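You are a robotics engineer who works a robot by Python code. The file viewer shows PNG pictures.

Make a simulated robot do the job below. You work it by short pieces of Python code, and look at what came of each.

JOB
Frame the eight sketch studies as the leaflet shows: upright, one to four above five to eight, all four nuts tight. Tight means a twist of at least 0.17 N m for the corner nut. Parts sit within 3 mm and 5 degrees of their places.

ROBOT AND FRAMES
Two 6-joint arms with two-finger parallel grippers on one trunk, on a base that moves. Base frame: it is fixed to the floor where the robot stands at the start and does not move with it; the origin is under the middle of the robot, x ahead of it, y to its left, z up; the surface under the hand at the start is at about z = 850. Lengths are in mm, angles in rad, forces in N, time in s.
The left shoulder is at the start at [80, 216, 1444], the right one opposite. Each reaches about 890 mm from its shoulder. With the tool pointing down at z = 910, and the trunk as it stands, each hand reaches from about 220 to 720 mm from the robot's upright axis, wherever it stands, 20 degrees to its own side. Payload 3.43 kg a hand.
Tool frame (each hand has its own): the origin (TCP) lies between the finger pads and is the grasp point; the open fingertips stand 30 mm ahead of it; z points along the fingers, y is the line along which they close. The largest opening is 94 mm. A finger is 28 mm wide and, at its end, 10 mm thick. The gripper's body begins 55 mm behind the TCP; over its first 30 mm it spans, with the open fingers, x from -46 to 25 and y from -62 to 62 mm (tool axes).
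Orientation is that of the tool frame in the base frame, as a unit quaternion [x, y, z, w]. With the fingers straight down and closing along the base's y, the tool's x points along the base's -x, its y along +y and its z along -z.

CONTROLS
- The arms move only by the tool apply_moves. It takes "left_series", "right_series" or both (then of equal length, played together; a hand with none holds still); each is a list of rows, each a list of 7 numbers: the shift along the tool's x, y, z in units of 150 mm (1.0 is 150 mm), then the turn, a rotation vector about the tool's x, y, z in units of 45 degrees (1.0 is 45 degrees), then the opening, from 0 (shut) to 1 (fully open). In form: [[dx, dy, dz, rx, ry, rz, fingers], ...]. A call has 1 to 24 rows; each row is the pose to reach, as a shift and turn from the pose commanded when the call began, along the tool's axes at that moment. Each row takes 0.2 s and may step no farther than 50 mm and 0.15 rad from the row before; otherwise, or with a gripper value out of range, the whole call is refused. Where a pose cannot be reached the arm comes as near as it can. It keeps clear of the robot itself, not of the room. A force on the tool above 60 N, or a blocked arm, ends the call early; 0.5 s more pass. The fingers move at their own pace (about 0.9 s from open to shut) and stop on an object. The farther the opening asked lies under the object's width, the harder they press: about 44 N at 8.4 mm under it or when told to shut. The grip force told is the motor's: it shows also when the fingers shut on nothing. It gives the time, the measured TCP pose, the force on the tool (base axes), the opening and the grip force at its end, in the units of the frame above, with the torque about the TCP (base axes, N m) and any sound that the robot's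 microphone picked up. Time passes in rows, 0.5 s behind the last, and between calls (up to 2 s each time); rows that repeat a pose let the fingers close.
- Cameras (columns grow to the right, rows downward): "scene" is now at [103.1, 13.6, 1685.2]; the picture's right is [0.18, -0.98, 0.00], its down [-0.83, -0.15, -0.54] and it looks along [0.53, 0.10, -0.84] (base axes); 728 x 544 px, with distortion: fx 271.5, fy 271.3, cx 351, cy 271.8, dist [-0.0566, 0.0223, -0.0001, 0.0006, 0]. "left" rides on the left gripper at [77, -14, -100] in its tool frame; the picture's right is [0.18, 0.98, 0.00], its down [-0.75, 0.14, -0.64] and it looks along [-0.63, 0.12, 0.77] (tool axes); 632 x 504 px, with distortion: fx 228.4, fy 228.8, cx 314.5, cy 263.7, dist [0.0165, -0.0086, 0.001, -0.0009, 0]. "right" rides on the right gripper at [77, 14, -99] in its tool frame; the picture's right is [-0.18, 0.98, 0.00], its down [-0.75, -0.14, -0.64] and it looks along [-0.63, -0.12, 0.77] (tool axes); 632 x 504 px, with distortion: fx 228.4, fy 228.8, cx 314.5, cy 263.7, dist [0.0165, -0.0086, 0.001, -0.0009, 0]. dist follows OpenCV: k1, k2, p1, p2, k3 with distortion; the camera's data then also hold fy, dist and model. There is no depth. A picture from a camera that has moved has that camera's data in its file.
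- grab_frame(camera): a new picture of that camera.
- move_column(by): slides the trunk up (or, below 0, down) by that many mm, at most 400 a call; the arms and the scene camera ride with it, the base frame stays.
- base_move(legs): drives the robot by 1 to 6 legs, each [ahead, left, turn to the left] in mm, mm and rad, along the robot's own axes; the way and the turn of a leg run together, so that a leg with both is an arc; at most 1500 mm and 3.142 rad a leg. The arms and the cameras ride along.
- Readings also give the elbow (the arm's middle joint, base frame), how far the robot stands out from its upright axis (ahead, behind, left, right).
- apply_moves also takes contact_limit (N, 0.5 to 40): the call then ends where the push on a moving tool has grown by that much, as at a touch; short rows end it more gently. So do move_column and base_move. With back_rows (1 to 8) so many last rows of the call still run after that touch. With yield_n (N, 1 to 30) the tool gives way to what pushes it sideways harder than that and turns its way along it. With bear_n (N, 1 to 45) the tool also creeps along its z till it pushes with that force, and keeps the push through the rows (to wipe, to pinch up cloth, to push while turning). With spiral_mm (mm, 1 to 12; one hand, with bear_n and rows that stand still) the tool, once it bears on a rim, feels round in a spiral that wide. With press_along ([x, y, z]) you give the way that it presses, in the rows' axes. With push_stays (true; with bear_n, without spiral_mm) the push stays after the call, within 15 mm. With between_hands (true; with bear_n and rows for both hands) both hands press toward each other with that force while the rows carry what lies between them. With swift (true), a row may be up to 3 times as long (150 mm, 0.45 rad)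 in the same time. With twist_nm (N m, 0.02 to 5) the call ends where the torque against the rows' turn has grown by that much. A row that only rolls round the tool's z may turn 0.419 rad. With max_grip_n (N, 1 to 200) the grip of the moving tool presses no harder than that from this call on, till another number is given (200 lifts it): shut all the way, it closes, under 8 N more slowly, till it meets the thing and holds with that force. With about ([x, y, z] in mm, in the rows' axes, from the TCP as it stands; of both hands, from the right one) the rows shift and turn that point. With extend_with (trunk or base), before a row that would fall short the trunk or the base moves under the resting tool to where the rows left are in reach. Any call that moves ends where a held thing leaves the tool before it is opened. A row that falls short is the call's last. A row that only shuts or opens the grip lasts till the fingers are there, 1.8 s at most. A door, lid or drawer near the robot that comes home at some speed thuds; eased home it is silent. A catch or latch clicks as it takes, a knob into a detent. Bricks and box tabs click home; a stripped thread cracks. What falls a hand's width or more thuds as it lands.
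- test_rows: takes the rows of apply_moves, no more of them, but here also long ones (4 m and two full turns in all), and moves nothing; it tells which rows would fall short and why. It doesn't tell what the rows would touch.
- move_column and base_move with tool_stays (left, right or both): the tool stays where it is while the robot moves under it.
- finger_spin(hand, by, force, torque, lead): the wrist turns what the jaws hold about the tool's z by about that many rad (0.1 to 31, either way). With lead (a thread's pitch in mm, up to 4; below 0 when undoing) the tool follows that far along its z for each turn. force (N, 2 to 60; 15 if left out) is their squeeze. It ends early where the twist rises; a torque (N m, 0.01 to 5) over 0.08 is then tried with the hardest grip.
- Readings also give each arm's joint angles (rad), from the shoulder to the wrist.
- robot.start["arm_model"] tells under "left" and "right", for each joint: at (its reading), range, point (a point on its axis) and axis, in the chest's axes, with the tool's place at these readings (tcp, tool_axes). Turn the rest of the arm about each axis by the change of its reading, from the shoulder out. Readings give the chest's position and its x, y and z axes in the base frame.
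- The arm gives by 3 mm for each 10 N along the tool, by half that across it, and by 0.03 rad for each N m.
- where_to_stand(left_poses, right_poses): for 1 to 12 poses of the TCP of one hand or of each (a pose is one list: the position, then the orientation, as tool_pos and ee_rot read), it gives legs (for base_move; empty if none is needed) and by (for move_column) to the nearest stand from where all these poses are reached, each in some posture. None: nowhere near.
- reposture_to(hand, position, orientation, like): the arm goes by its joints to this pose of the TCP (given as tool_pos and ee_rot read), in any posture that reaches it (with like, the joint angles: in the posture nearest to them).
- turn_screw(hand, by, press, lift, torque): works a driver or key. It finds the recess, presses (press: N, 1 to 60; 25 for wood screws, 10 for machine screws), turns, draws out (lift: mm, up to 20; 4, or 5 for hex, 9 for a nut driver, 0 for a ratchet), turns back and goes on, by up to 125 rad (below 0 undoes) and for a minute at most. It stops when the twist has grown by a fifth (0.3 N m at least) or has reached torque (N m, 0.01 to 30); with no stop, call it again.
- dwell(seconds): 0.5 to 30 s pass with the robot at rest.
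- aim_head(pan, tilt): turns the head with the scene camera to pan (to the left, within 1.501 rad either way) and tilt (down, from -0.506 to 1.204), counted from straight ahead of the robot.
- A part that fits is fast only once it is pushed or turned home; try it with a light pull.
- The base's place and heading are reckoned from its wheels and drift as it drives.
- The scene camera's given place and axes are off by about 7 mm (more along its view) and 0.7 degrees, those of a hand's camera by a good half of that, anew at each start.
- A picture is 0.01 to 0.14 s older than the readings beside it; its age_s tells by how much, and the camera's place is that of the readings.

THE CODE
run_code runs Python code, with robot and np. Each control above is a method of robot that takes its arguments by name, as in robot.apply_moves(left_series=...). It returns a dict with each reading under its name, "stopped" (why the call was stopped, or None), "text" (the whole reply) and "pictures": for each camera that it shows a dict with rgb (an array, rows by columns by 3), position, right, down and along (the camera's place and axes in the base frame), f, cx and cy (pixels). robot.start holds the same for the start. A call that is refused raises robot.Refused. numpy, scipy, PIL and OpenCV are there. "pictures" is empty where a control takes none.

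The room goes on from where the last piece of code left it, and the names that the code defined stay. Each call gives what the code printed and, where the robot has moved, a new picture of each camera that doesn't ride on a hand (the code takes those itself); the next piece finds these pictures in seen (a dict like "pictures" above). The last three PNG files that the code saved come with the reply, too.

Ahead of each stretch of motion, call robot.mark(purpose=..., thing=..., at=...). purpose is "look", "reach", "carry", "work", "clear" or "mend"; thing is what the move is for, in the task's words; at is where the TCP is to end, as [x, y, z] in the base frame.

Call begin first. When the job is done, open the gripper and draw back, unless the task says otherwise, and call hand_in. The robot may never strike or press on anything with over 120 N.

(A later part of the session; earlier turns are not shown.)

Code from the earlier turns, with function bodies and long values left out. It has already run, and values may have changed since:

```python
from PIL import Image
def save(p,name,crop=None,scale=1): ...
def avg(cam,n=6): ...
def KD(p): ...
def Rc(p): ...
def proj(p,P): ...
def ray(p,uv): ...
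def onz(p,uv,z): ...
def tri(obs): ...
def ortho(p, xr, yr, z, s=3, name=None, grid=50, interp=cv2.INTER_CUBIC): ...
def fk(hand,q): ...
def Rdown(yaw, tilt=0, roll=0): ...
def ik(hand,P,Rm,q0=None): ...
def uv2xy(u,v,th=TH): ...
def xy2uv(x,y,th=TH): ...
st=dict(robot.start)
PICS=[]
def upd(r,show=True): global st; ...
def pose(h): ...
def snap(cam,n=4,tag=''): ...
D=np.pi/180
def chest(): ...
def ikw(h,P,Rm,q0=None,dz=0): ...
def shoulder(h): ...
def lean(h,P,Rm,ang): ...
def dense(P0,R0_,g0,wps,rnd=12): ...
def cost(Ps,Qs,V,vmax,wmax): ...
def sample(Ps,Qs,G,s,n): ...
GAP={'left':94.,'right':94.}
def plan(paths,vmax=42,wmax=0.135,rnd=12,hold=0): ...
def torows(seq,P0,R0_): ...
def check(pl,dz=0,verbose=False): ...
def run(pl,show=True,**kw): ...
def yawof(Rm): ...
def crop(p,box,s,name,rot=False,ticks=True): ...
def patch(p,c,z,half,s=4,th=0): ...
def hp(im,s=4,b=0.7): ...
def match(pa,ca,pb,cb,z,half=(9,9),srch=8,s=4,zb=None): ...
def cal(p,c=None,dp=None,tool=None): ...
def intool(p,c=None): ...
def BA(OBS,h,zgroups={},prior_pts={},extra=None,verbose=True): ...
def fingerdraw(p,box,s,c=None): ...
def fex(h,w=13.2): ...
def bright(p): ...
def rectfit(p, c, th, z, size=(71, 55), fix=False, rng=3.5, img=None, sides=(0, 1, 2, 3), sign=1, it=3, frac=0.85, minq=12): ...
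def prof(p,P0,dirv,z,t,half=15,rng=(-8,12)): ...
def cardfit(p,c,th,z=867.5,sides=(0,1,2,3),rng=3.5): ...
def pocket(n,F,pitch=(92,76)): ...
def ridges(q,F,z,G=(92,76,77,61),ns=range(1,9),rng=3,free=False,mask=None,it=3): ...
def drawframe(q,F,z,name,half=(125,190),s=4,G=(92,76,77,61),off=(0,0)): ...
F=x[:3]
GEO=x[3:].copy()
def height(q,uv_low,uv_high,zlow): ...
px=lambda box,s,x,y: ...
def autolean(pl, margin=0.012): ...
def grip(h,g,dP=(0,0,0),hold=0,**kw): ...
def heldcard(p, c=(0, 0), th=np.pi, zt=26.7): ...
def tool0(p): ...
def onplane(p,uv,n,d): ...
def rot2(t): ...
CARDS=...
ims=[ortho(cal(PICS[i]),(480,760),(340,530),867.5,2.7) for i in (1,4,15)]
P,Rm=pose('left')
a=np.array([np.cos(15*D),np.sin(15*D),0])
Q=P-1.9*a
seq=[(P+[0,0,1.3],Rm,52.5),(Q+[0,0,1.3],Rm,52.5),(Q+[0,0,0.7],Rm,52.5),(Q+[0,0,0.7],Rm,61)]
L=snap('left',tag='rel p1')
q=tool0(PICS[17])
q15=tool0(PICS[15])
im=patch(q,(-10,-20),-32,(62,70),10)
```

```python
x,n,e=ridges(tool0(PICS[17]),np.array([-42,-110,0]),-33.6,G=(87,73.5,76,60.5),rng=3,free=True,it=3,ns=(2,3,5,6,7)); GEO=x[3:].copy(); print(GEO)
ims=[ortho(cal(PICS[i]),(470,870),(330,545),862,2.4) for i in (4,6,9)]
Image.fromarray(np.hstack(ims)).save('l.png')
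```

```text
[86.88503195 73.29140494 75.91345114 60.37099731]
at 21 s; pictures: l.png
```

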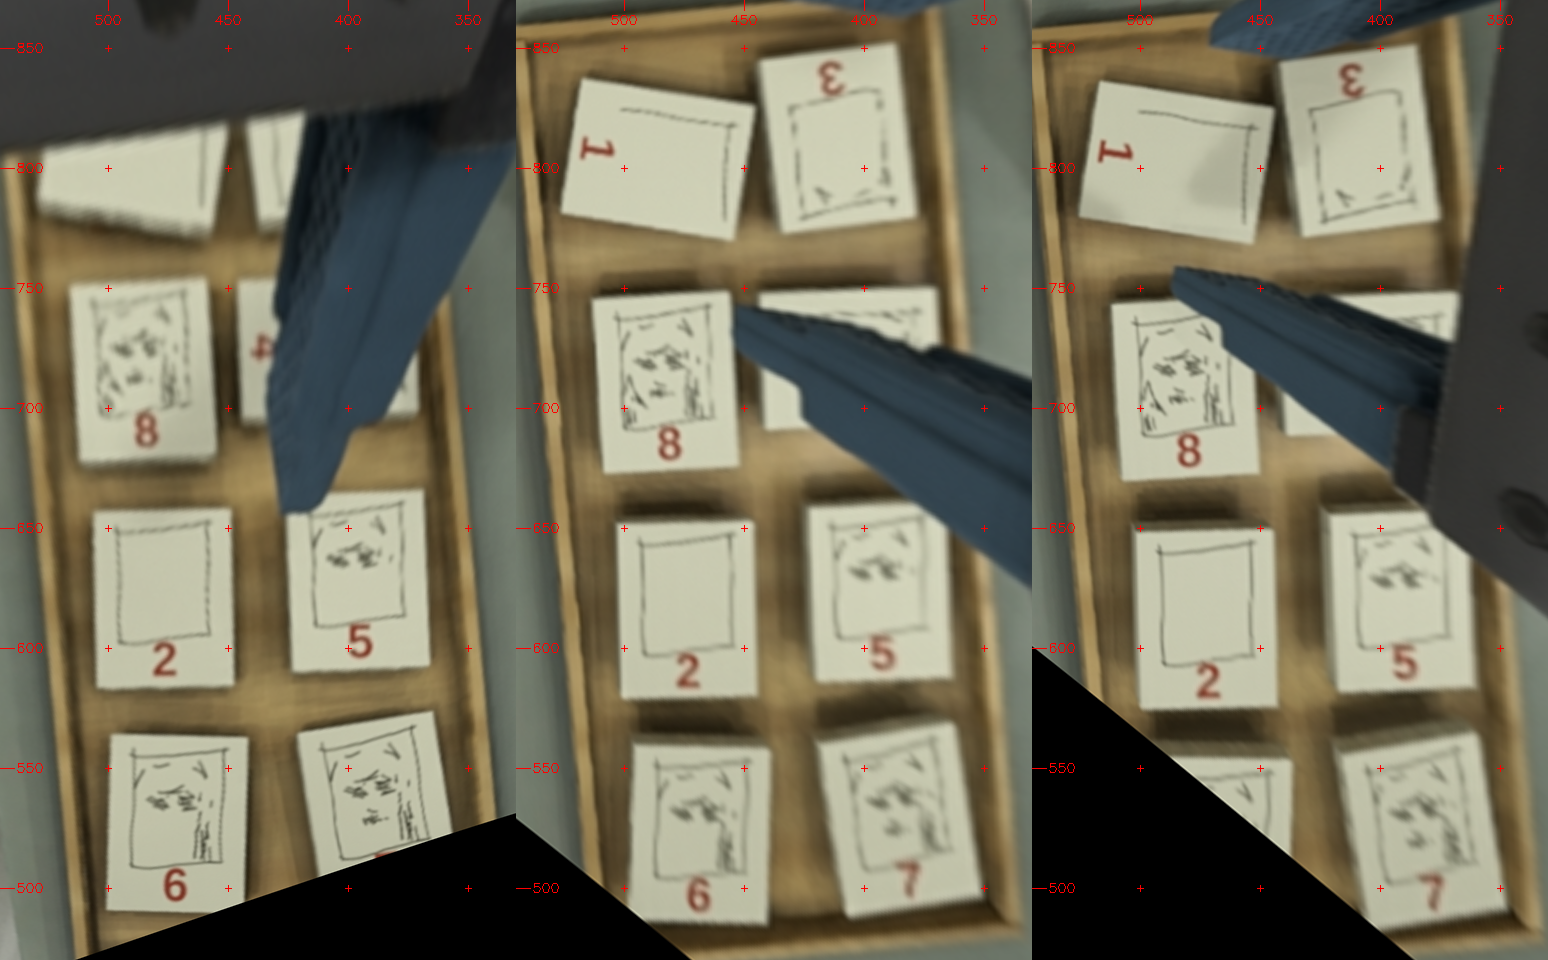

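```python
def card3(q,c,th,z,rng=3.,far=0):
    # far edge and both side edges only (the near edge's side face may be lit)
    for _ in range(3):
        r,k=rectfit(q,c,th,z,size=(71.9,55.7),rng=rng,sides=(far,2,3)); c,th=r[:2],r[2]
        sc=55.7/r[4]; cp=q['position']; z=cp[2]-(cp[2]-z)*sc; c=cp[:2]+(c-cp[:2])*sc; rng=2.2
    return np.r_[c,z],th,k
for i in (12,13,14,15,17): print(i,card3(tool0(PICS[i]),(0,0),0,-27.5),heldcard(PICS[i])[0].round(2))
def framefit(q,F0,z0,ns):
    z=z0;Fx=np.array(F0[:3],float)
    for _ in range(2):
        x,n,e=ridges(q,Fx,z,G=GEO,rng=4 if _==0 else 2.5,free='scale',it=3,ns=ns)
        sc=GEO[1]/x[4]; cp=q['position']; z=cp[2]-(cp[2]-z)*sc; Fx=np.r_[cp[:2]+(x[:2]-cp[:2])*sc,x[2]]
    return Fx,z,n,e
FS=[]
for i in (14,15,17):
    o=framefit(cal(PICS[i]),F,860.5,(2,3,5,6,7)); print(o); FS.append(np.r_[o[0],o[1]])
FM=np.mean(FS,0); print(FM)
def goover(n,yaw,via=(),zc=938,gap=63,dz=11):
    P,Rm=pose('left'); x,y,t=CARDS[n]; tp=np.array([x,y,867.5+27.4+dz])
    w=[((P[0],P[1],zc-8),Rm,GAP['left'],.7)]+[((v[0],v[1],zc),Rdown(v[2]*D),gap) for v in via]+[((x,y,zc-8),Rdown(yaw),gap),(tp,Rdown(yaw),gap,.6)]
    pl=autolean(plan({'left':w},rnd=10))
    if not check(pl): raise Exception('reach')
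    robot.mark(purpose='reach',thing=f'sketch study {n}',at=[x,y,895])
    run(pl); return snap('left',tag=f'hover {n}')
L=goover(2,1.2*D,via=[(628,340,8)])
print(card3(cal(L),CARDS[2][:2],1.2*D,867.5),cardfit(L,CARDS[2][:2],1.2*D))
save(L,'l.png',None,2)
```

```text
12 (array([ -0.83993444,   0.38689479, -27.25418014]), np.float64(0.007447971794055926), [21, 0, 21, 21]) [ -0.8    0.39 -27.29]
13 (array([  0.86316979,   0.13674895, -27.21356089]), np.float64(-0.0027098498986151587), [21, 0, 21, 17]) [  0.78   0.13 -27.14]
14 (array([  0.83768125,   0.17747281, -27.19949239]), np.float64(-0.003214589068403666), [21, 0, 21, 20]) [ -0.38   0.09 -26.14]
15 (array([  0.99082099,   0.23605902, -27.43709735]), np.float64(-0.0017123640851531), [21, 0, 21, 20]) [  0.97   0.24 -27.42]
17 (array([  1.97509809,   1.10674773, -31.98438703]), np.float64(-0.0012418818273172733), [21, 0, 21, 21]) [  1.96   1.1  -31.97]
(array([6.32825591e+02, 8.21242280e+01, 2.61143836e-01]), np.float64(860.8300005542272), 115, np.float64(0.012184169478373974))
(array([6.34063402e+02, 8.22774557e+01, 2.62086468e-01]), np.float64(860.9126065853733), 105, np.float64(0.011994768260528588))
(array([6.32941365e+02, 8.10094267e+01, 2.62289143e-01]), np.float64(860.2505970067093), 106, np.float64(0.012059787501788932))
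[6.33276786e+02 8.18037035e+01 2.61839816e-01 8.60664401e+02]
left lean deg [0.  0.4 1.6 2.5 3.  2.7 1.8 0.7 0.  0. ]
left 10 rows; max ik err 0.0 at 3 qmin [-0.36  0.19  0.    1.65  0.   -2.   -0.41] qmax [ 0.29  0.28  0.    1.86  0.   -1.92  0.48] maxstep 0.13
left [620.9 478.2 906.1] [-0.01   1.     0.    -0.001] F [-0.1, -0.2, -0.4] T [-0.02, 0.03, 0.02] gap 63.1 grip 0.0
right [ 691.2 -331.5  950.2] [-0.082  0.963  0.021  0.256] F [0.0, 0.1, 0.1] T [-0.02, -0.02, 0.02] gap 94.0 grip 0.1
t 23.1 stopped None base [172.3, 66.7, 0.147] chest z 1375.7
pic 18 left hover 2
(array([618.15466264, 477.38620187, 867.74690452]), np.float64(0.02221123960217125), [21, 0, 21, 21]) (array([618.21457668, 477.3956434 , 867.68583906]), np.float64(0.023073345296471277), array([71.87201675, 55.72806001]), [21, 21, 21, 21])
at 23 s; pictures: scene, l.png
```

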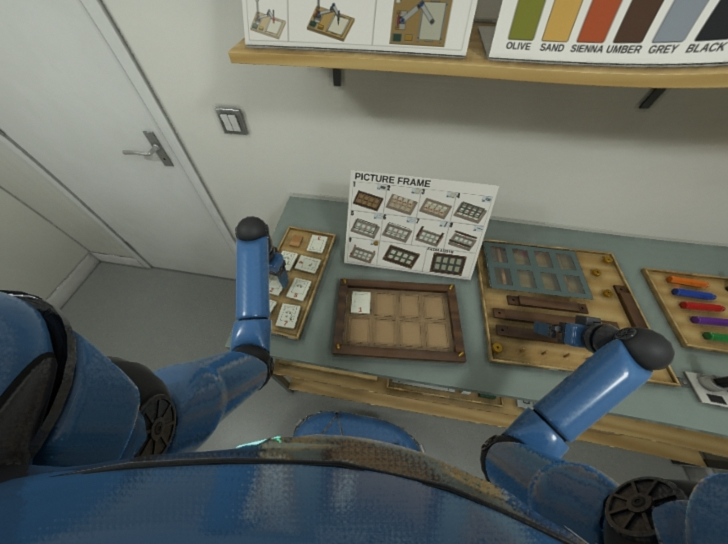

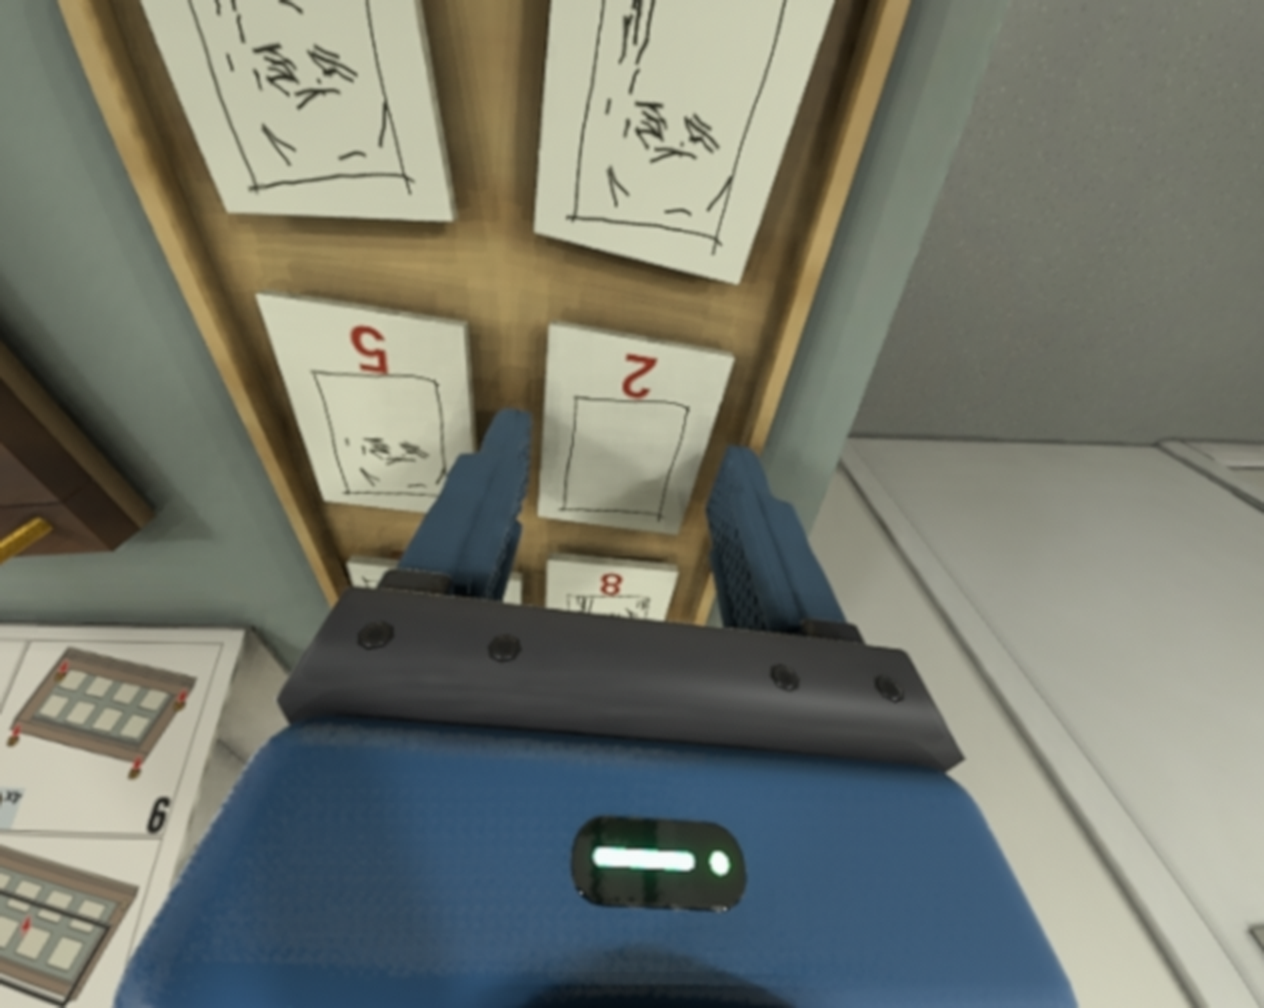

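```python
def pickcard(n,L,yaw,far=0,zt=27.4):
    c,th,k=card3(cal(L),CARDS[n][:2],yaw,867.5); print('card',c.round(1),round(th/D,2),k)
    assert min(k[0],k[2],k[3])>=10 and abs(c[2]-867.5)<3.5 and np.linalg.norm(c[:2]-CARDS[n][:2])<5
    tp=c+[0,0,zt]; P,Rm=pose('left'); g=GAP['left']; Rt=Rdown(th)
    seq=[(np.r_[tp[:2],P[2]-3],Rt,g),(tp+[0,0,2],Rt,g),(tp,Rt,g),(tp,Rt,g),(tp,Rt,52.5)]
    run({'left':seq},show=False)
    print('gap',st['left_finger_gap'],'grip',st['left_grip_force'],'F',st['left_wrist_force'])
    Lg=snap('left',tag=f'grip {n}'); hc,ht,k=card3(tool0(Lg),(0,0),0,-27.4); print('held',hc.round(2),round(ht/D,2),k)
    assert 53<st['left_finger_gap']<57.5 and st['left_grip_force']>7
    return hc,ht
def carry(n,hc,yaw,via=(),zc=938,dz=8):
    P,Rm=pose('left'); pk=pocket(n,FM,GEO[:2])-rot2(yaw)@hc[:2]
    w=[((P[0],P[1],zc-8),Rm,52.5,.6)]+[((v[0],v[1],zc),Rdown(v[2]*D)) for v in via]+[((*pk,zc-12),Rdown(yaw)),((*pk,FM[3]+35+dz),Rdown(yaw),None,.5)]
    pl=autolean(plan({'left':w},rnd=10))
    if not check(pl): raise Exception('reach')
    robot.mark(purpose='carry',thing=f'sketch study {n}',at=[*pk,FM[3]+35])
    run(pl); return snap('left',tag=f'over pocket {n}')
DONE=[1]
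def align(n,L,ns=None):
    q=cal(L); P,Rm=L['tool']
    ns=[m for m in range(1,9) if m!=n and m not in DONE] if ns is None else ns
    Fx,z,cnt,e=framefit(q,FM,FM[3],ns)
    hc,ht,k=card3(tool0(L),(0,0),0,-27.4); yaw=yawof(Rm)
    cw=P+Rm@Rdown(0).T@(hc-[0,0,5])
    err=pocket(n,Fx,GEO[:2])-cw[:2]; dth=(Fx[2]-(yaw+ht)+np.pi/2)%np.pi-np.pi/2
    print('frame',Fx[:2].round(1),round(Fx[2]/D,2),round(z,1),cnt,round(e,3),'held',hc.round(2),k,'err(a,b)',(rot2(-Fx[2])@err).round(2),'dth',round(dth/D,2),'zt',round(P[2]-z,1))
    return err,dth,z,cnt
def lower(n,L,zt=35.0,ns=None):
    err,dth,z,cnt=align(n,L,ns); P,Rm=pose('left'); assert cnt>25 and np.linalg.norm(err)<5
    Rt=Rdown(yawof(Rm)+dth); tp=np.r_[P[:2]+err,z+zt]
    seq=[(np.r_[tp[:2],(P[2]+tp[2])/2],Rt,52.5),(tp,Rt,52.5),(tp,Rt,52.5)] if P[2]-tp[2]>3 else [(tp,Rt,52.5),(tp,Rt,52.5)]
    run({'left':seq},show=False); print('F',st['left_wrist_force'],st['left_ft_torque'])
    L=snap('left',tag=f'low {n}'); return L,align(n,L,ns)
hc,ht=pickcard(2,L,1.2*D)
L=carry(2,hc,FM[2],via=[(630,330,8)])
L,al=lower(2,L)
crop(L,(200,130,430,310),6,'r.png');
```

```text
card [618.2 477.4 867.7] 1.27 [21, 0, 21, 21]
gap 55.2 grip 12.9 F [-0.7, 0.2, -0.3]
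pic 19 left grip 2
held [ -0.22   0.21 -28.6 ] -0.1 [19, 0, 18, 21]
left lean deg [0.  0.  1.3 2.2 2.9 2.7 1.9 0.7 0.  0.  0.  0. ]
left 12 rows; max ik err 0.0 at 4 qmin [-0.5   0.2   0.    1.51 -0.   -2.   -0.41] qmax [ 0.29  0.37  0.    1.86  0.   -1.87  0.61] maxstep 0.13
left [663.5 128.4 902.7] [-0.132  0.991  0.001  0.   ] F [-0.1, 0.0, -0.3] T [0.01, -0.01, 0.03] gap 55.1 grip 13.3
right [ 690.7 -331.3  950.5] [-0.082  0.963  0.021  0.256] F [0.9, 0.3, 0.2] T [-0.01, 0.05, 0.02] gap 94.0 grip 0.1
t 27.1 stopped None base [172.3, 66.7, 0.147] chest z 1375.7
pic 20 left over pocket 2
frame [633.4  82.1] 15.01 860.6 139 0.089 held [-1.000e-02  2.300e-01 -2.851e+01] [21, 0, 21, 14] err(a,b) [ 2.41 -0.62] dth -0.19 zt 42.1
F [0.9, 0.7, -0.4] [0.0, 0.03, 0.01]
pic 21 left low 2
frame [633.4  80.9] 15.06 860.6 133 0.01 held [ -0.3    0.16 -28.36] [21, 0, 21, 15] err(a,b) [-0.35 -0.46] dth 0.02 zt 35.9
at 28 s; pictures: scene, r.png
```

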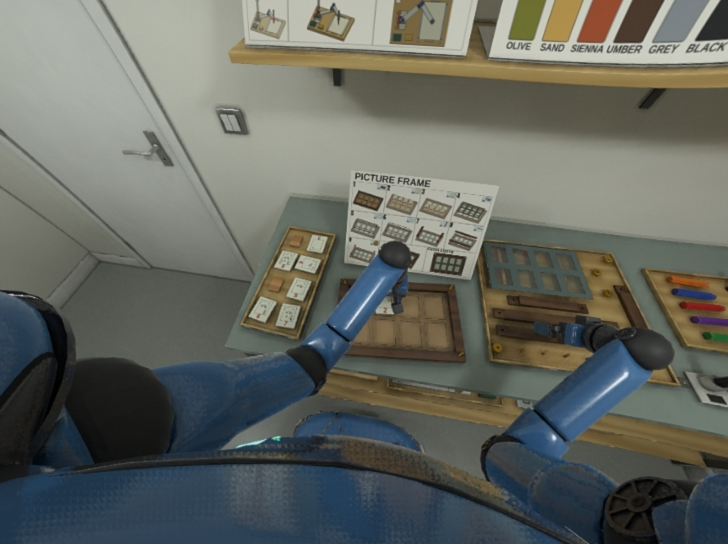

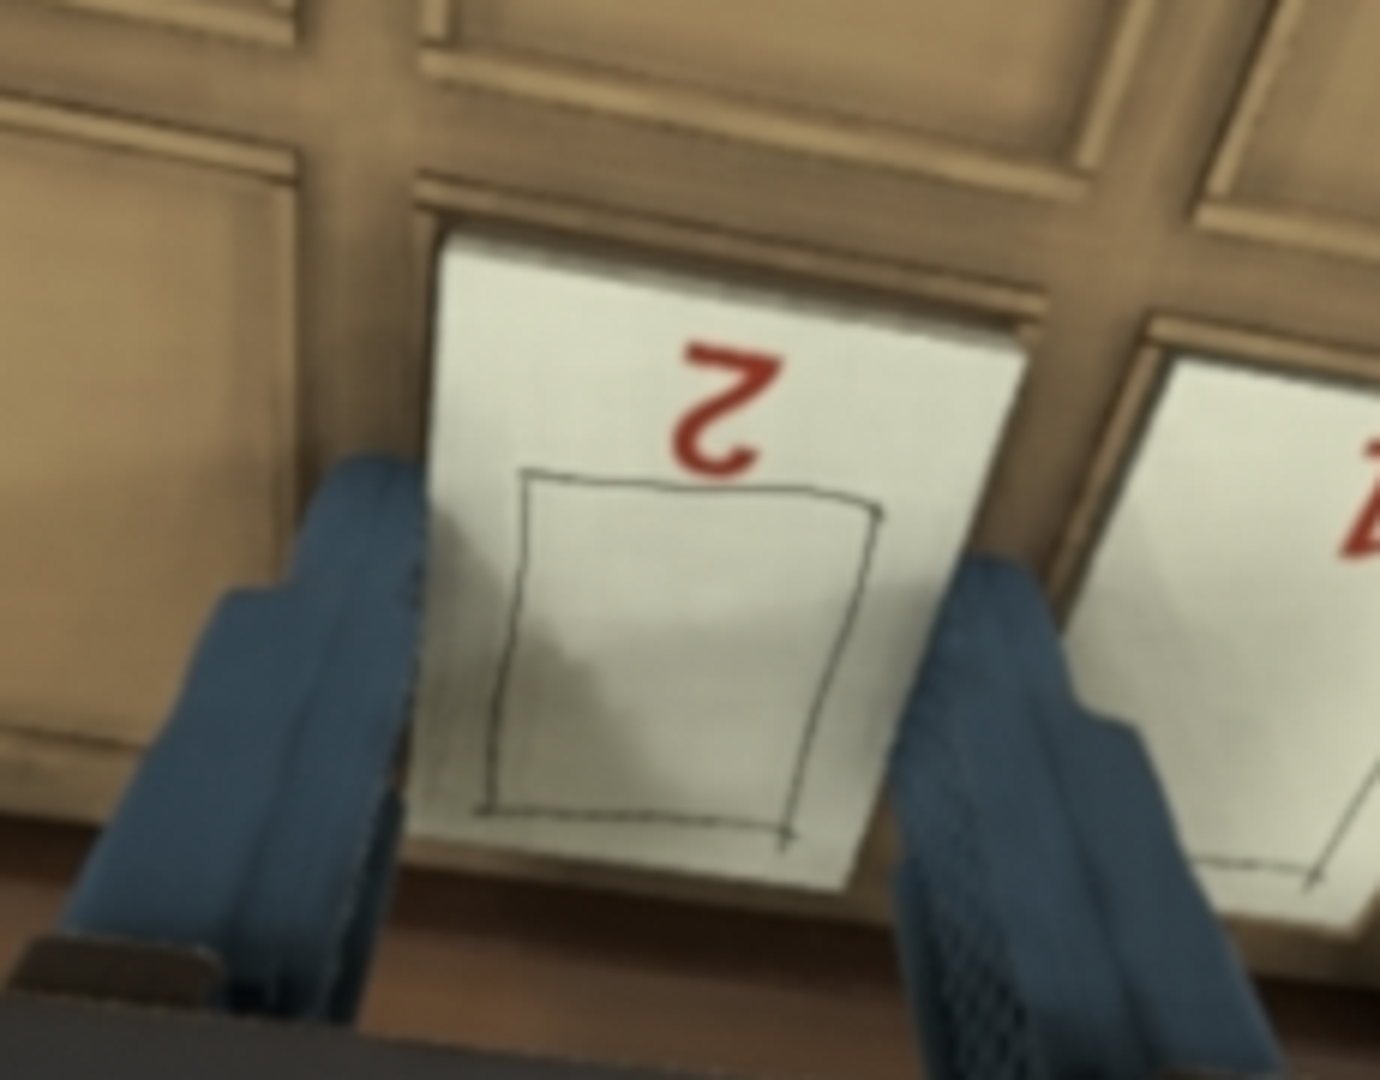

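```python
def release(n,al,zt=34.3,ns=None):
    err,dth,z,cnt=al; P,Rm=pose('left'); assert np.abs(rot2(-FM[2])@err).max()<1.3
    tp=np.r_[P[:2]+0.7*err,min(P[2],z+zt)]
    run({'left':[(tp,Rm,52.5),(tp,Rm,52.5),(tp,Rm,61)]},show=False); print('F',st['left_wrist_force'],'gap',st['left_finger_gap'])
    L=snap('left',tag=f'released {n}')
    q=cal(L); ns=[m for m in range(1,9) if m!=n and m not in DONE] if ns is None else ns
    Fx,z,cnt,e=framefit(q,FM,FM[3],ns)
    yaw=yawof(L['tool'][1]); pk=pocket(n,Fx,GEO[:2])
    c,th,k=card3(q,pk,yaw,z+1.6); c4=cardfit(L,pk,yaw,z+1.6)
    print('seated? top over ridge',round(c[2]-z,2),'offset(a,b)',(rot2(-Fx[2])@(c[:2]-pk)).round(2),'dth',round((th-Fx[2])/D,2),k,'4-edge',round(c4[0][2]-z,2),c4[2].round(2))
    DONE.append(n); return L
L=release(2,al)
crop(L,(200,130,430,310),6,'r.png');
```

```text
F [0.4, -0.5, -0.2] gap 60.7
pic 22 left released 2
seated? top over ridge 1.37 offset(a,b) [ 0.78 -0.07] dth 0.02 [20, 0, 21, 21] 4-edge 1.54 [71.97 55.63]
at 29 s; pictures: scene, r.png
```

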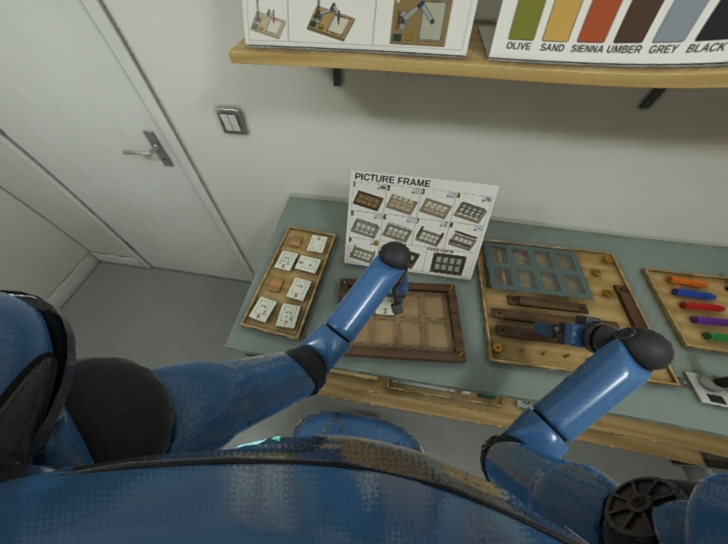

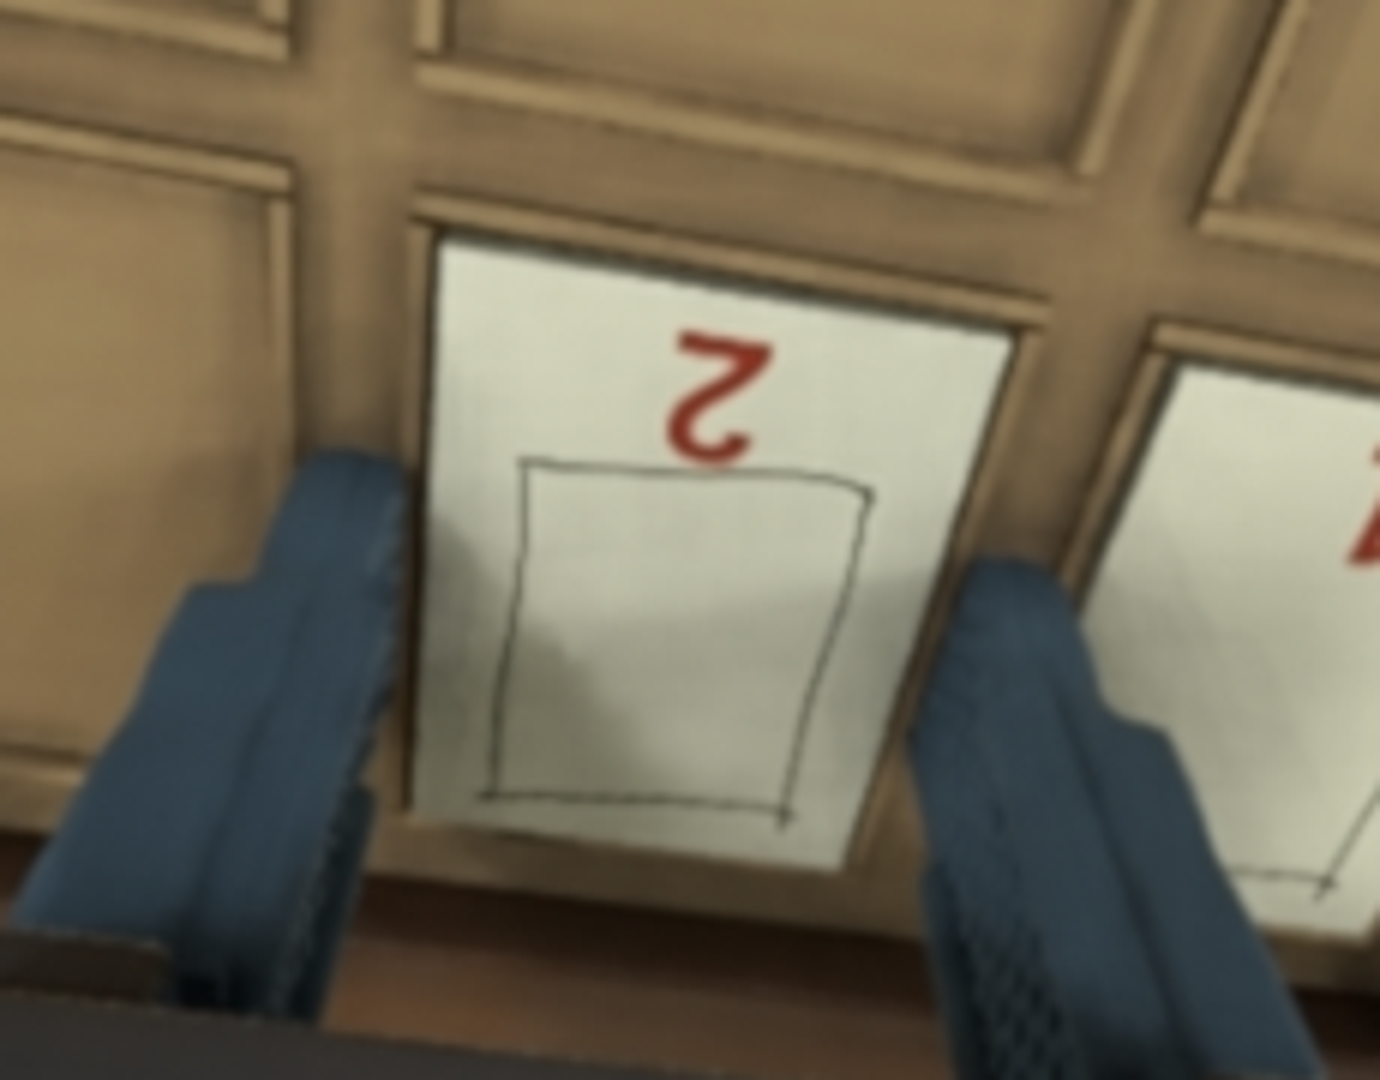

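```python
L=goover(3,7.3*D,via=[(665,300,12),(735,405,9)],gap=64)
hc,ht=pickcard(3,L,7.3*D,zt=26.9)
L=carry(3,hc,FM[2]-np.pi,via=[(725,415,-35),(655,300,-85),(665,130,-145)])
al=align(3,L,ns=(2,4,6,7,8))
save(L,'l.png',None,2)
```

```text
left lean deg [0.  0.  0.  0.  0.6 0.4 0.  0.  0.  0.  0.  0. ]
left 12 rows; max ik err 0.0 at 3 qmin [-0.5   0.3   0.    0.72 -0.   -2.   -0.08] qmax [ 0.07  0.82  0.    1.71  0.   -1.54  0.6 ] maxstep 0.26
left [808.7 414.3 905.6] [-0.067  0.998 -0.001  0.   ] F [-0.3, -0.1, -1.2] T [-0.01, 0.01, 0.0] gap 64.6 grip 0.0
right [ 690.3 -331.3  950.7] [-0.082  0.963  0.021  0.257] F [-0.3, 0.7, -0.7] T [0.0, 0.01, 0.04] gap 94.0 grip 0.1
t 31.8 stopped None base [172.3, 66.7, 0.147] chest z 1375.6
pic 23 left hover 3
card [812.7 414.4 867.1] 7.15 [21, 0, 21, 21]
gap 55.4 grip 13.6 F [0.3, -0.7, -0.6]
pic 24 left grip 3
held [ -1.43   0.22 -27.33] 0.22 [21, 0, 21, 21]
left lean deg [0.  0.  0.  0.  0.  0.  0.  0.  0.  0.  0.  0.  0.9 1.6 1.5 1.4 1.1 0.8
 0.4 0.  0.  0.  0.  0.  0.  0. ]
left 26 rows; max ik err 0.0 at 10 qmin [-0.61  0.27  0.    0.67  0.   -2.   -2.42] qmax [ 0.09  0.85  0.    1.76  0.   -1.53 -0.09] maxstep 0.14
left [685.   58.4 905.7] [0.991 0.131 0.001 0.   ] F [-0.1, -0.3, 0.6] T [-0.01, 0.01, 0.02] gap 55.3 grip 13.4
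right [ 690.7 -331.5  950.5] [-0.082  0.963  0.021  0.256] F [-0.4, 0.5, -0.6] T [-0.01, 0.0, 0.05] gap 94.0 grip 0.0
t 39.7 stopped None base [172.3, 66.7, 0.147] chest z 1375.4
pic 25 left over pocket 3
frame [632.3  78.9] 14.9 861.7 46 0.102 held [ -1.92   0.15 -27.14] [21, 0, 19, 21] err(a,b) [-4.22 -3.17] dth -0.3 zt 44.0
at 40 s; pictures: scene, l.png
```

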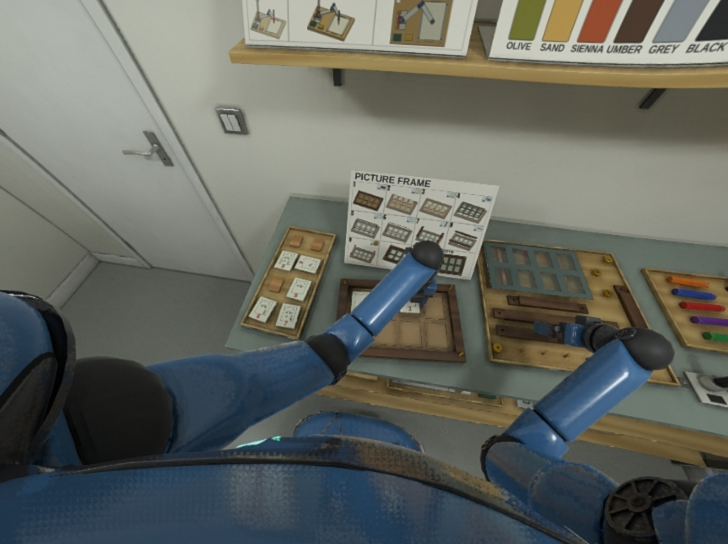

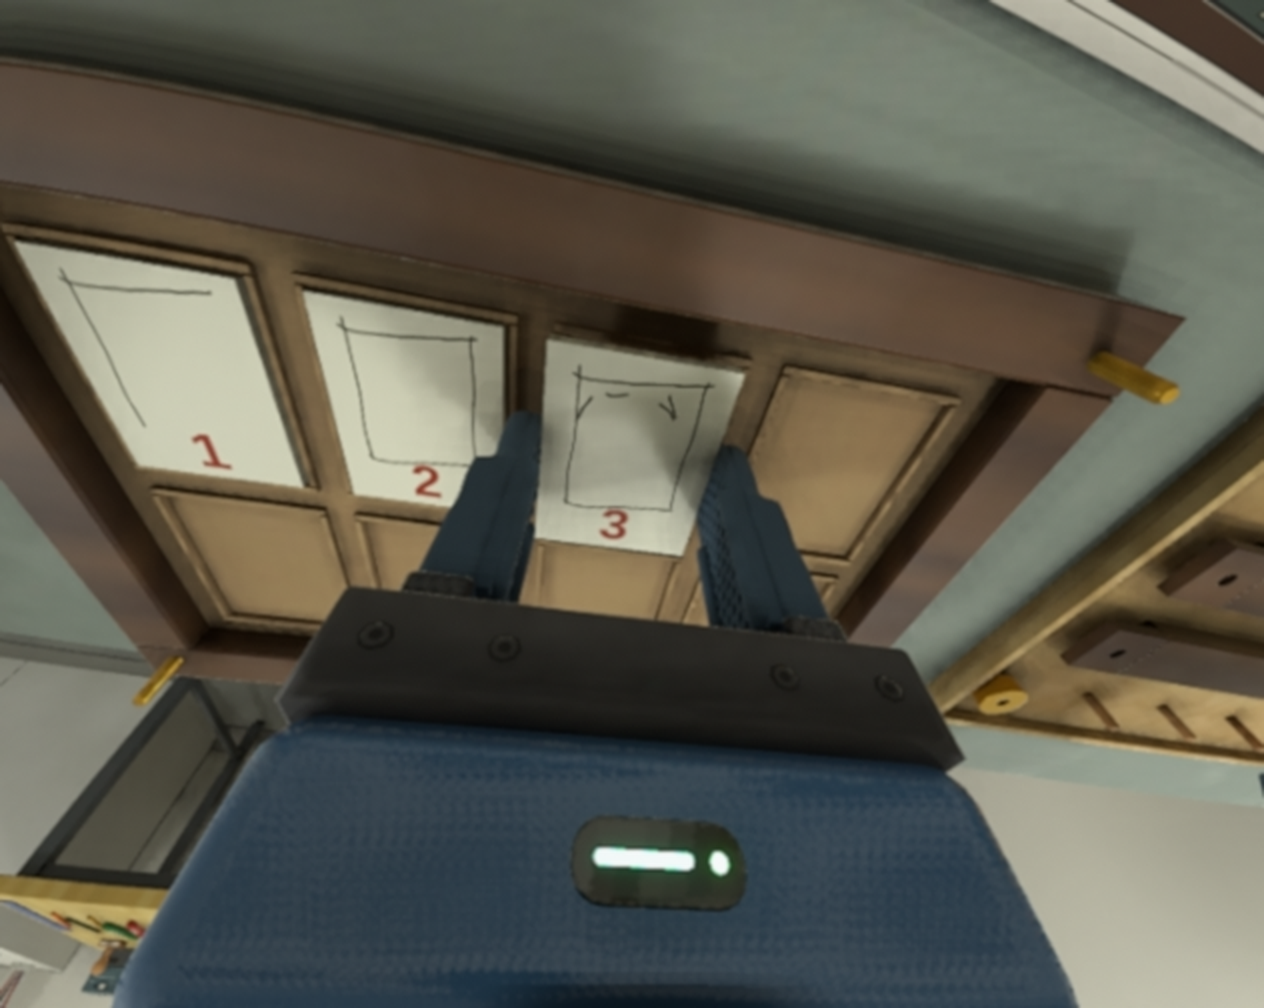

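```python
def refcheck(L,ms,ns):
    q=cal(L); Fx,z,cnt,e=framefit(q,FM,FM[3],ns); yaw=yawof(L['tool'][1])
    for m in ms:
        pk=pocket(m,Fx,GEO[:2]); r,k=rectfit(q,pk,Fx[2],z+1.5,size=(71.9,55.7),rng=2.5)
        print(m,(rot2(-Fx[2])@(r[:2]-pk)).round(2),round((r[2]-Fx[2])/D,2),r[3:].round(2),k)
    return Fx,z
Fx,z=refcheck(L,(1,2),(2,4,5,6,7,8)); print(Fx,z)
drawframe(cal(L),Fx,z,'l.png',G=GEO,half=(125,190),s=4);
```

```text
1 [-0.43  0.42] 0.07 [71.62 55.91] [21, 21, 21, 21]
2 [-0.11  0.31] 0.25 [71.58 55.58] [21, 14, 21, 10]
[6.32232333e+02 7.87808537e+01 2.60279182e-01] 861.5611639018173
at 40 s; pictures: l.png
```

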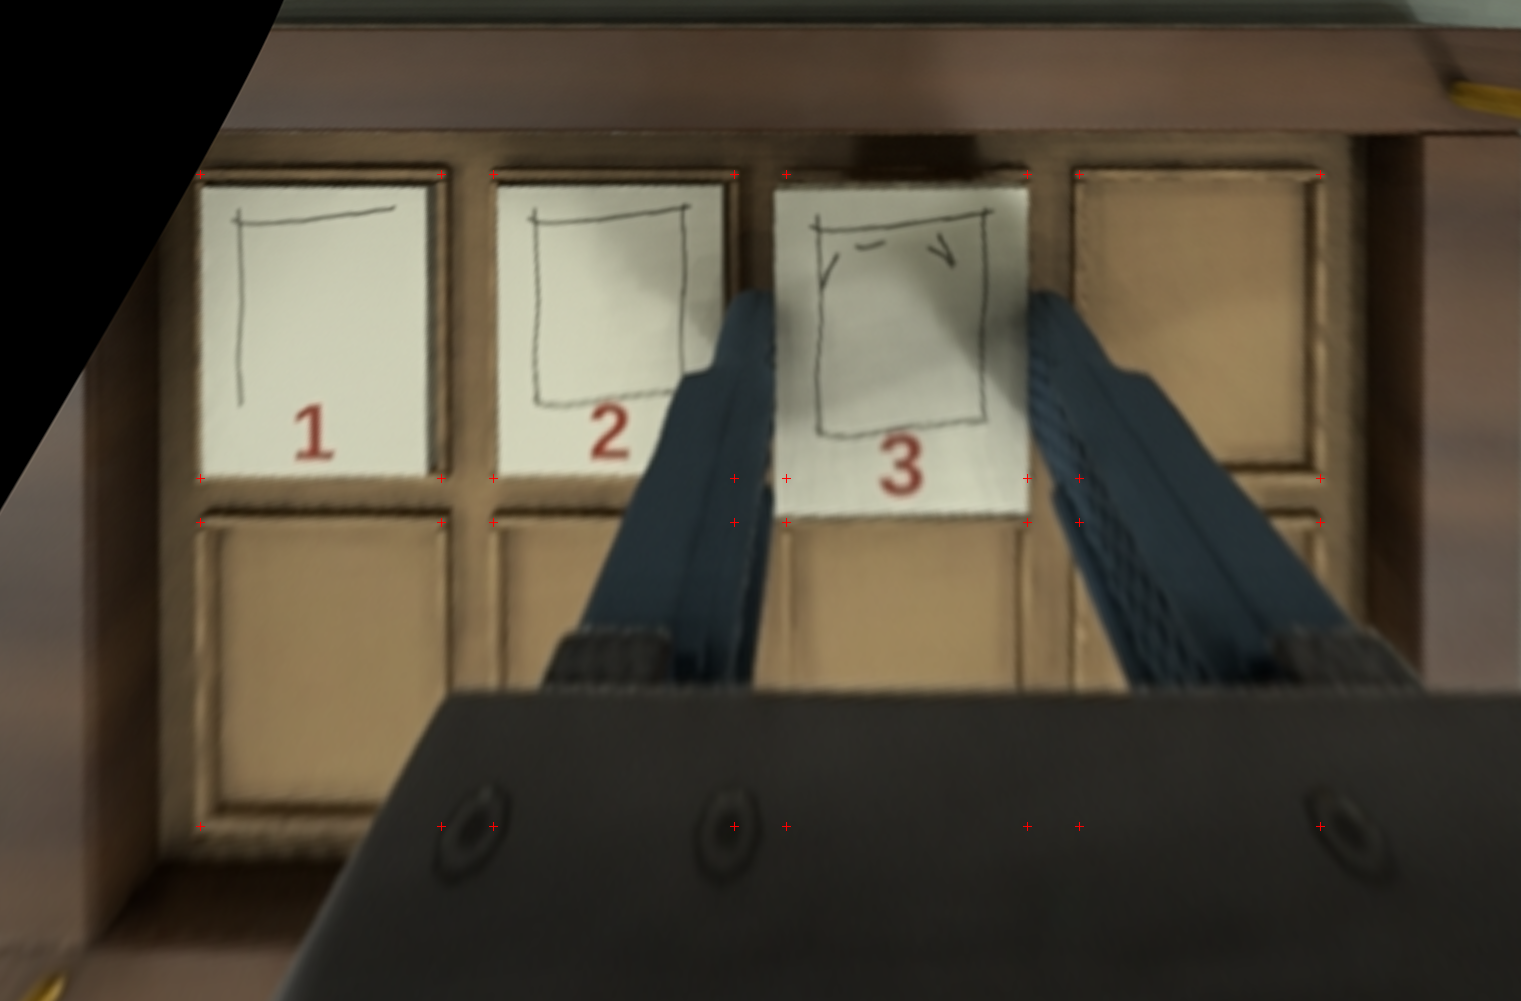

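```python
_align=align
def align(n,L,ns=None):
    err,dth,z,cnt=_align(n,L,ns); yaw=yawof(L['tool'][1])
    return err+0.35*np.array([np.cos(yaw),np.sin(yaw)]),dth,z,cnt
def lower(n,L,zt=35.0,ns=None):
    err,dth,z,cnt=align(n,L,ns); P,Rm=pose('left'); assert cnt>25 and np.linalg.norm(err)<7
    Rt=Rdown(yawof(Rm)+dth); tp=np.r_[P[:2]+err,z+zt]
    seq=[(np.r_[tp[:2],(P[2]+tp[2])/2],Rt,52.5),(tp,Rt,52.5),(tp,Rt,52.5)] if P[2]-tp[2]>3 else [(tp,Rt,52.5),(tp,Rt,52.5)]
    run({'left':seq},show=False); print('F',st['left_wrist_force'],st['left_ft_torque'])
    L=snap('left',tag=f'low {n}'); return L,align(n,L,ns)
ns=(2,4,5,6,7,8)
L,al=lower(3,L,ns=ns)
if np.abs(rot2(-FM[2])@al[0]).max()<1.2: L=release(3,al,ns=ns)
crop(L,(200,130,430,310),6,'r.png');
```

```text
frame [632.2  78.8] 14.91 861.6 77 0.097 held [ -1.92   0.15 -27.14] [21, 0, 19, 21] err(a,b) [-4.29 -3.22] dth -0.28 zt 44.1
F [-0.1, 0.0, 1.3] [0.01, -0.02, 0.04]
pic 26 left low 3
frame [631.3  80.6] 14.92 860.3 81 0.099 held [ -1.4    0.16 -27.1 ] [21, 0, 20, 21] err(a,b) [0.85 0.59] dth -0.35 zt 35.7
F [0.4, -0.4, -0.1] gap 61.1
pic 27 left released 3
seated? top over ridge 1.36 offset(a,b) [0.   0.06] dth -179.83 [21, 0, 21, 21] 4-edge 1.19 [71.83 55.77]
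at 41 s; pictures: scene, r.png
```

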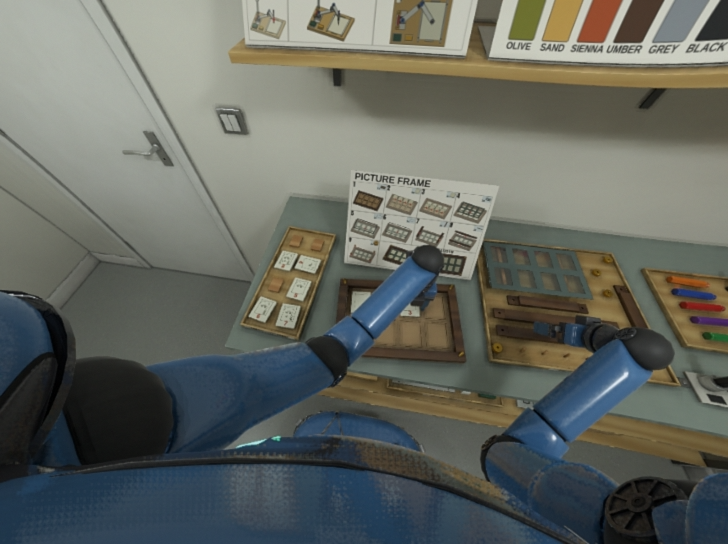

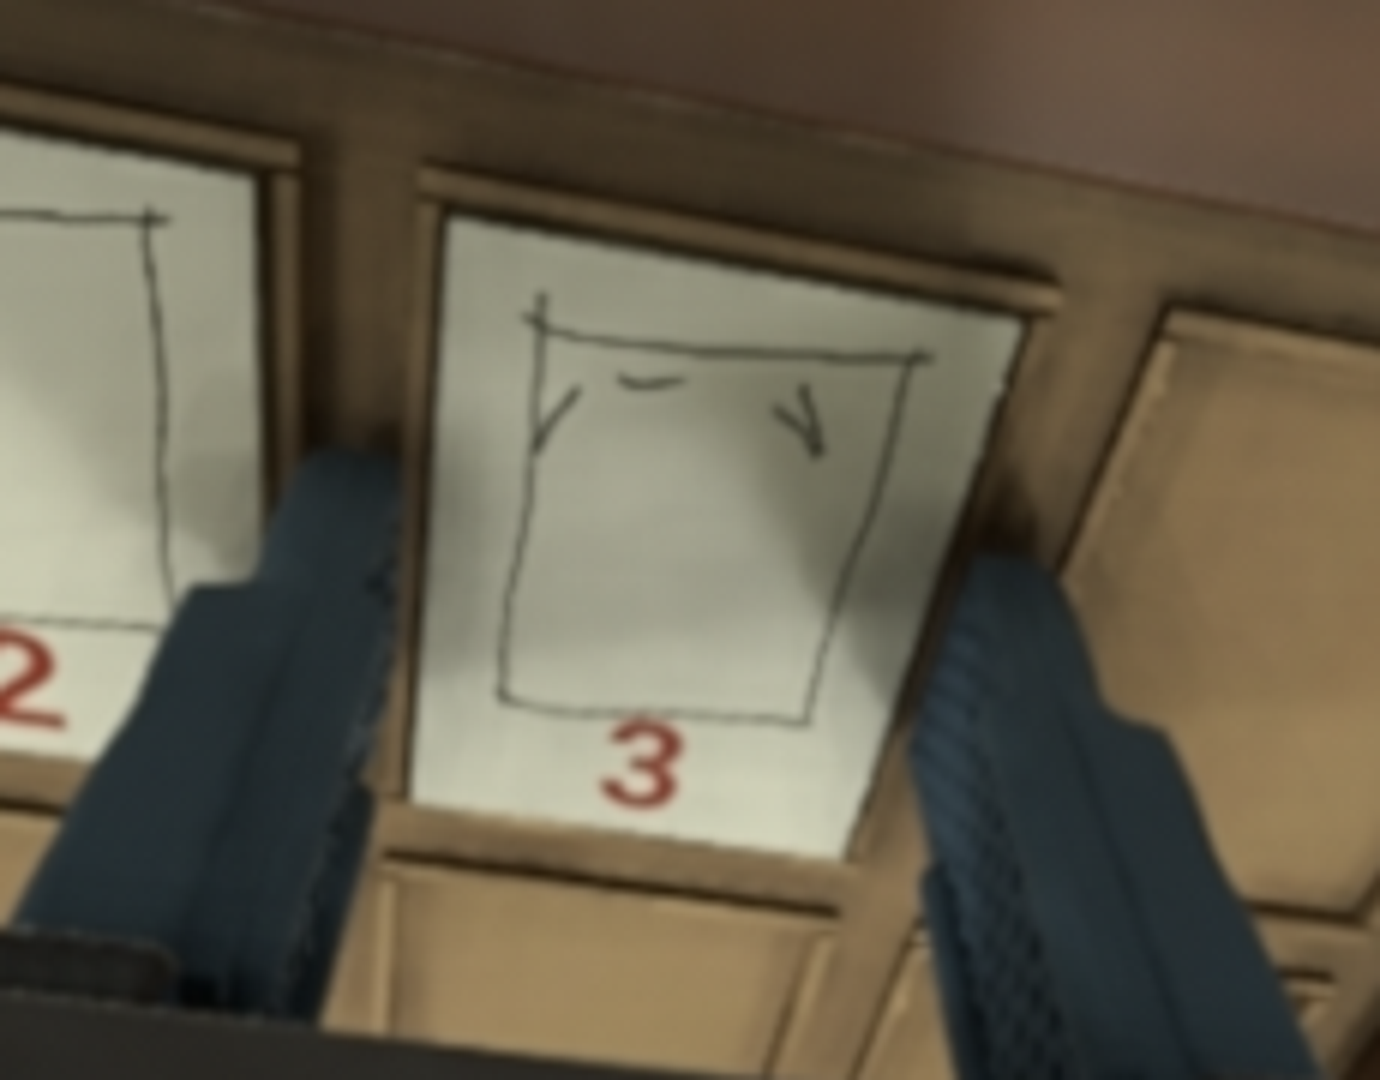

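```python
L=goover(4,-88.2*D,via=[(660,200,-135),(665,330,-105)],gap=66)
hc,ht=pickcard(4,L,-88.2*D,zt=26.9)
L=carry(4,hc,FM[2],via=[(655,320,-55),(665,150,-15)])
ns=(3,5,6,7,8)
L,al=lower(4,L,ns=ns)
if np.abs(rot2(-FM[2])@al[0]).max()<1.2: L=release(4,al,ns=ns)
save(L,'l.png',None,2)
```

```text
left lean deg [0.  0.  0.  0.  0.  0.8 1.  1.1 0.9 0.  0.  0.  0. ]
left 13 rows; max ik err 0.0 at 10 qmin [-0.62  0.29  0.    1.33 -0.   -2.   -2.41] qmax [ 0.09  0.49  0.    1.72  0.   -1.81 -1.77] maxstep 0.13
left [723.4 411.5 904.1] [ 0.698  0.716 -0.002 -0.001] F [-0.5, -0.4, 0.3] T [0.01, -0.02, -0.01] gap 66.1 grip 0.0
right [ 690.7 -331.6  950.4] [-0.082  0.963  0.021  0.256] F [-0.3, 0.3, 0.3] T [-0.01, 0.01, -0.03] gap 94.0 grip 0.1
t 44.2 stopped None base [172.3, 66.7, 0.147] chest z 1375.4
pic 28 left hover 4
card [720.8 407.6 867.8] -88.12 [21, 0, 21, 16]
gap 55.4 grip 13.5 F [0.6, -0.6, 0.6]
pic 29 left grip 4
held [ -0.82   0.14 -27.55] -0.72 [21, 0, 21, 13]
left lean deg [0.  0.  0.  0.  0.  1.3 1.5 1.3 1.  0.4 0.  0.  0.  0.  0.  0.  0. ]
left 17 rows; max ik err 0.0 at 1 qmin [-0.7   0.27  0.    1.   -0.   -2.   -1.77] qmax [ 0.08  0.67  0.    1.76  0.   -1.67  0.82] maxstep 0.2
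left [705.6 -11.8 905.6] [-0.13   0.992 -0.004 -0.003] F [0.1, 0.4, 0.6] T [-0.03, 0.0, -0.04] gap 55.4 grip 13.5
right [ 690.6 -331.2  950.6] [-0.082  0.963  0.021  0.256] F [-0.5, 0.2, 0.8] T [0.02, 0.01, 0.0] gap 94.0 grip 0.0
t 49.7 stopped None base [172.3, 66.8, 0.147] chest z 1375.4
pic 30 left over pocket 4
frame [634.6  80.5] 14.97 860.3 74 0.014 held [ -0.71   0.15 -27.52] [21, 0, 21, 13] err(a,b) [-0.39 -2.37] dth 0.68 zt 45.3
F [0.4, 0.1, -0.1] [0.04, 0.0, 0.0]
pic 31 left low 4
frame [634.9  80.8] 14.85 861.7 66 0.011 held [ -0.71   0.17 -27.71] [21, 0, 21, 15] err(a,b) [-1.   -0.97] dth -0.28 zt 34.1
F [-0.1, -0.1, -0.4] gap 61.1
pic 32 left released 4
seated? top over ridge 0.92 offset(a,b) [ 0.38 -0.27] dth -0.04 [20, 0, 21, 21] 4-edge 0.92 [71.9 55.7]
at 52 s; pictures: scene, l.png
```

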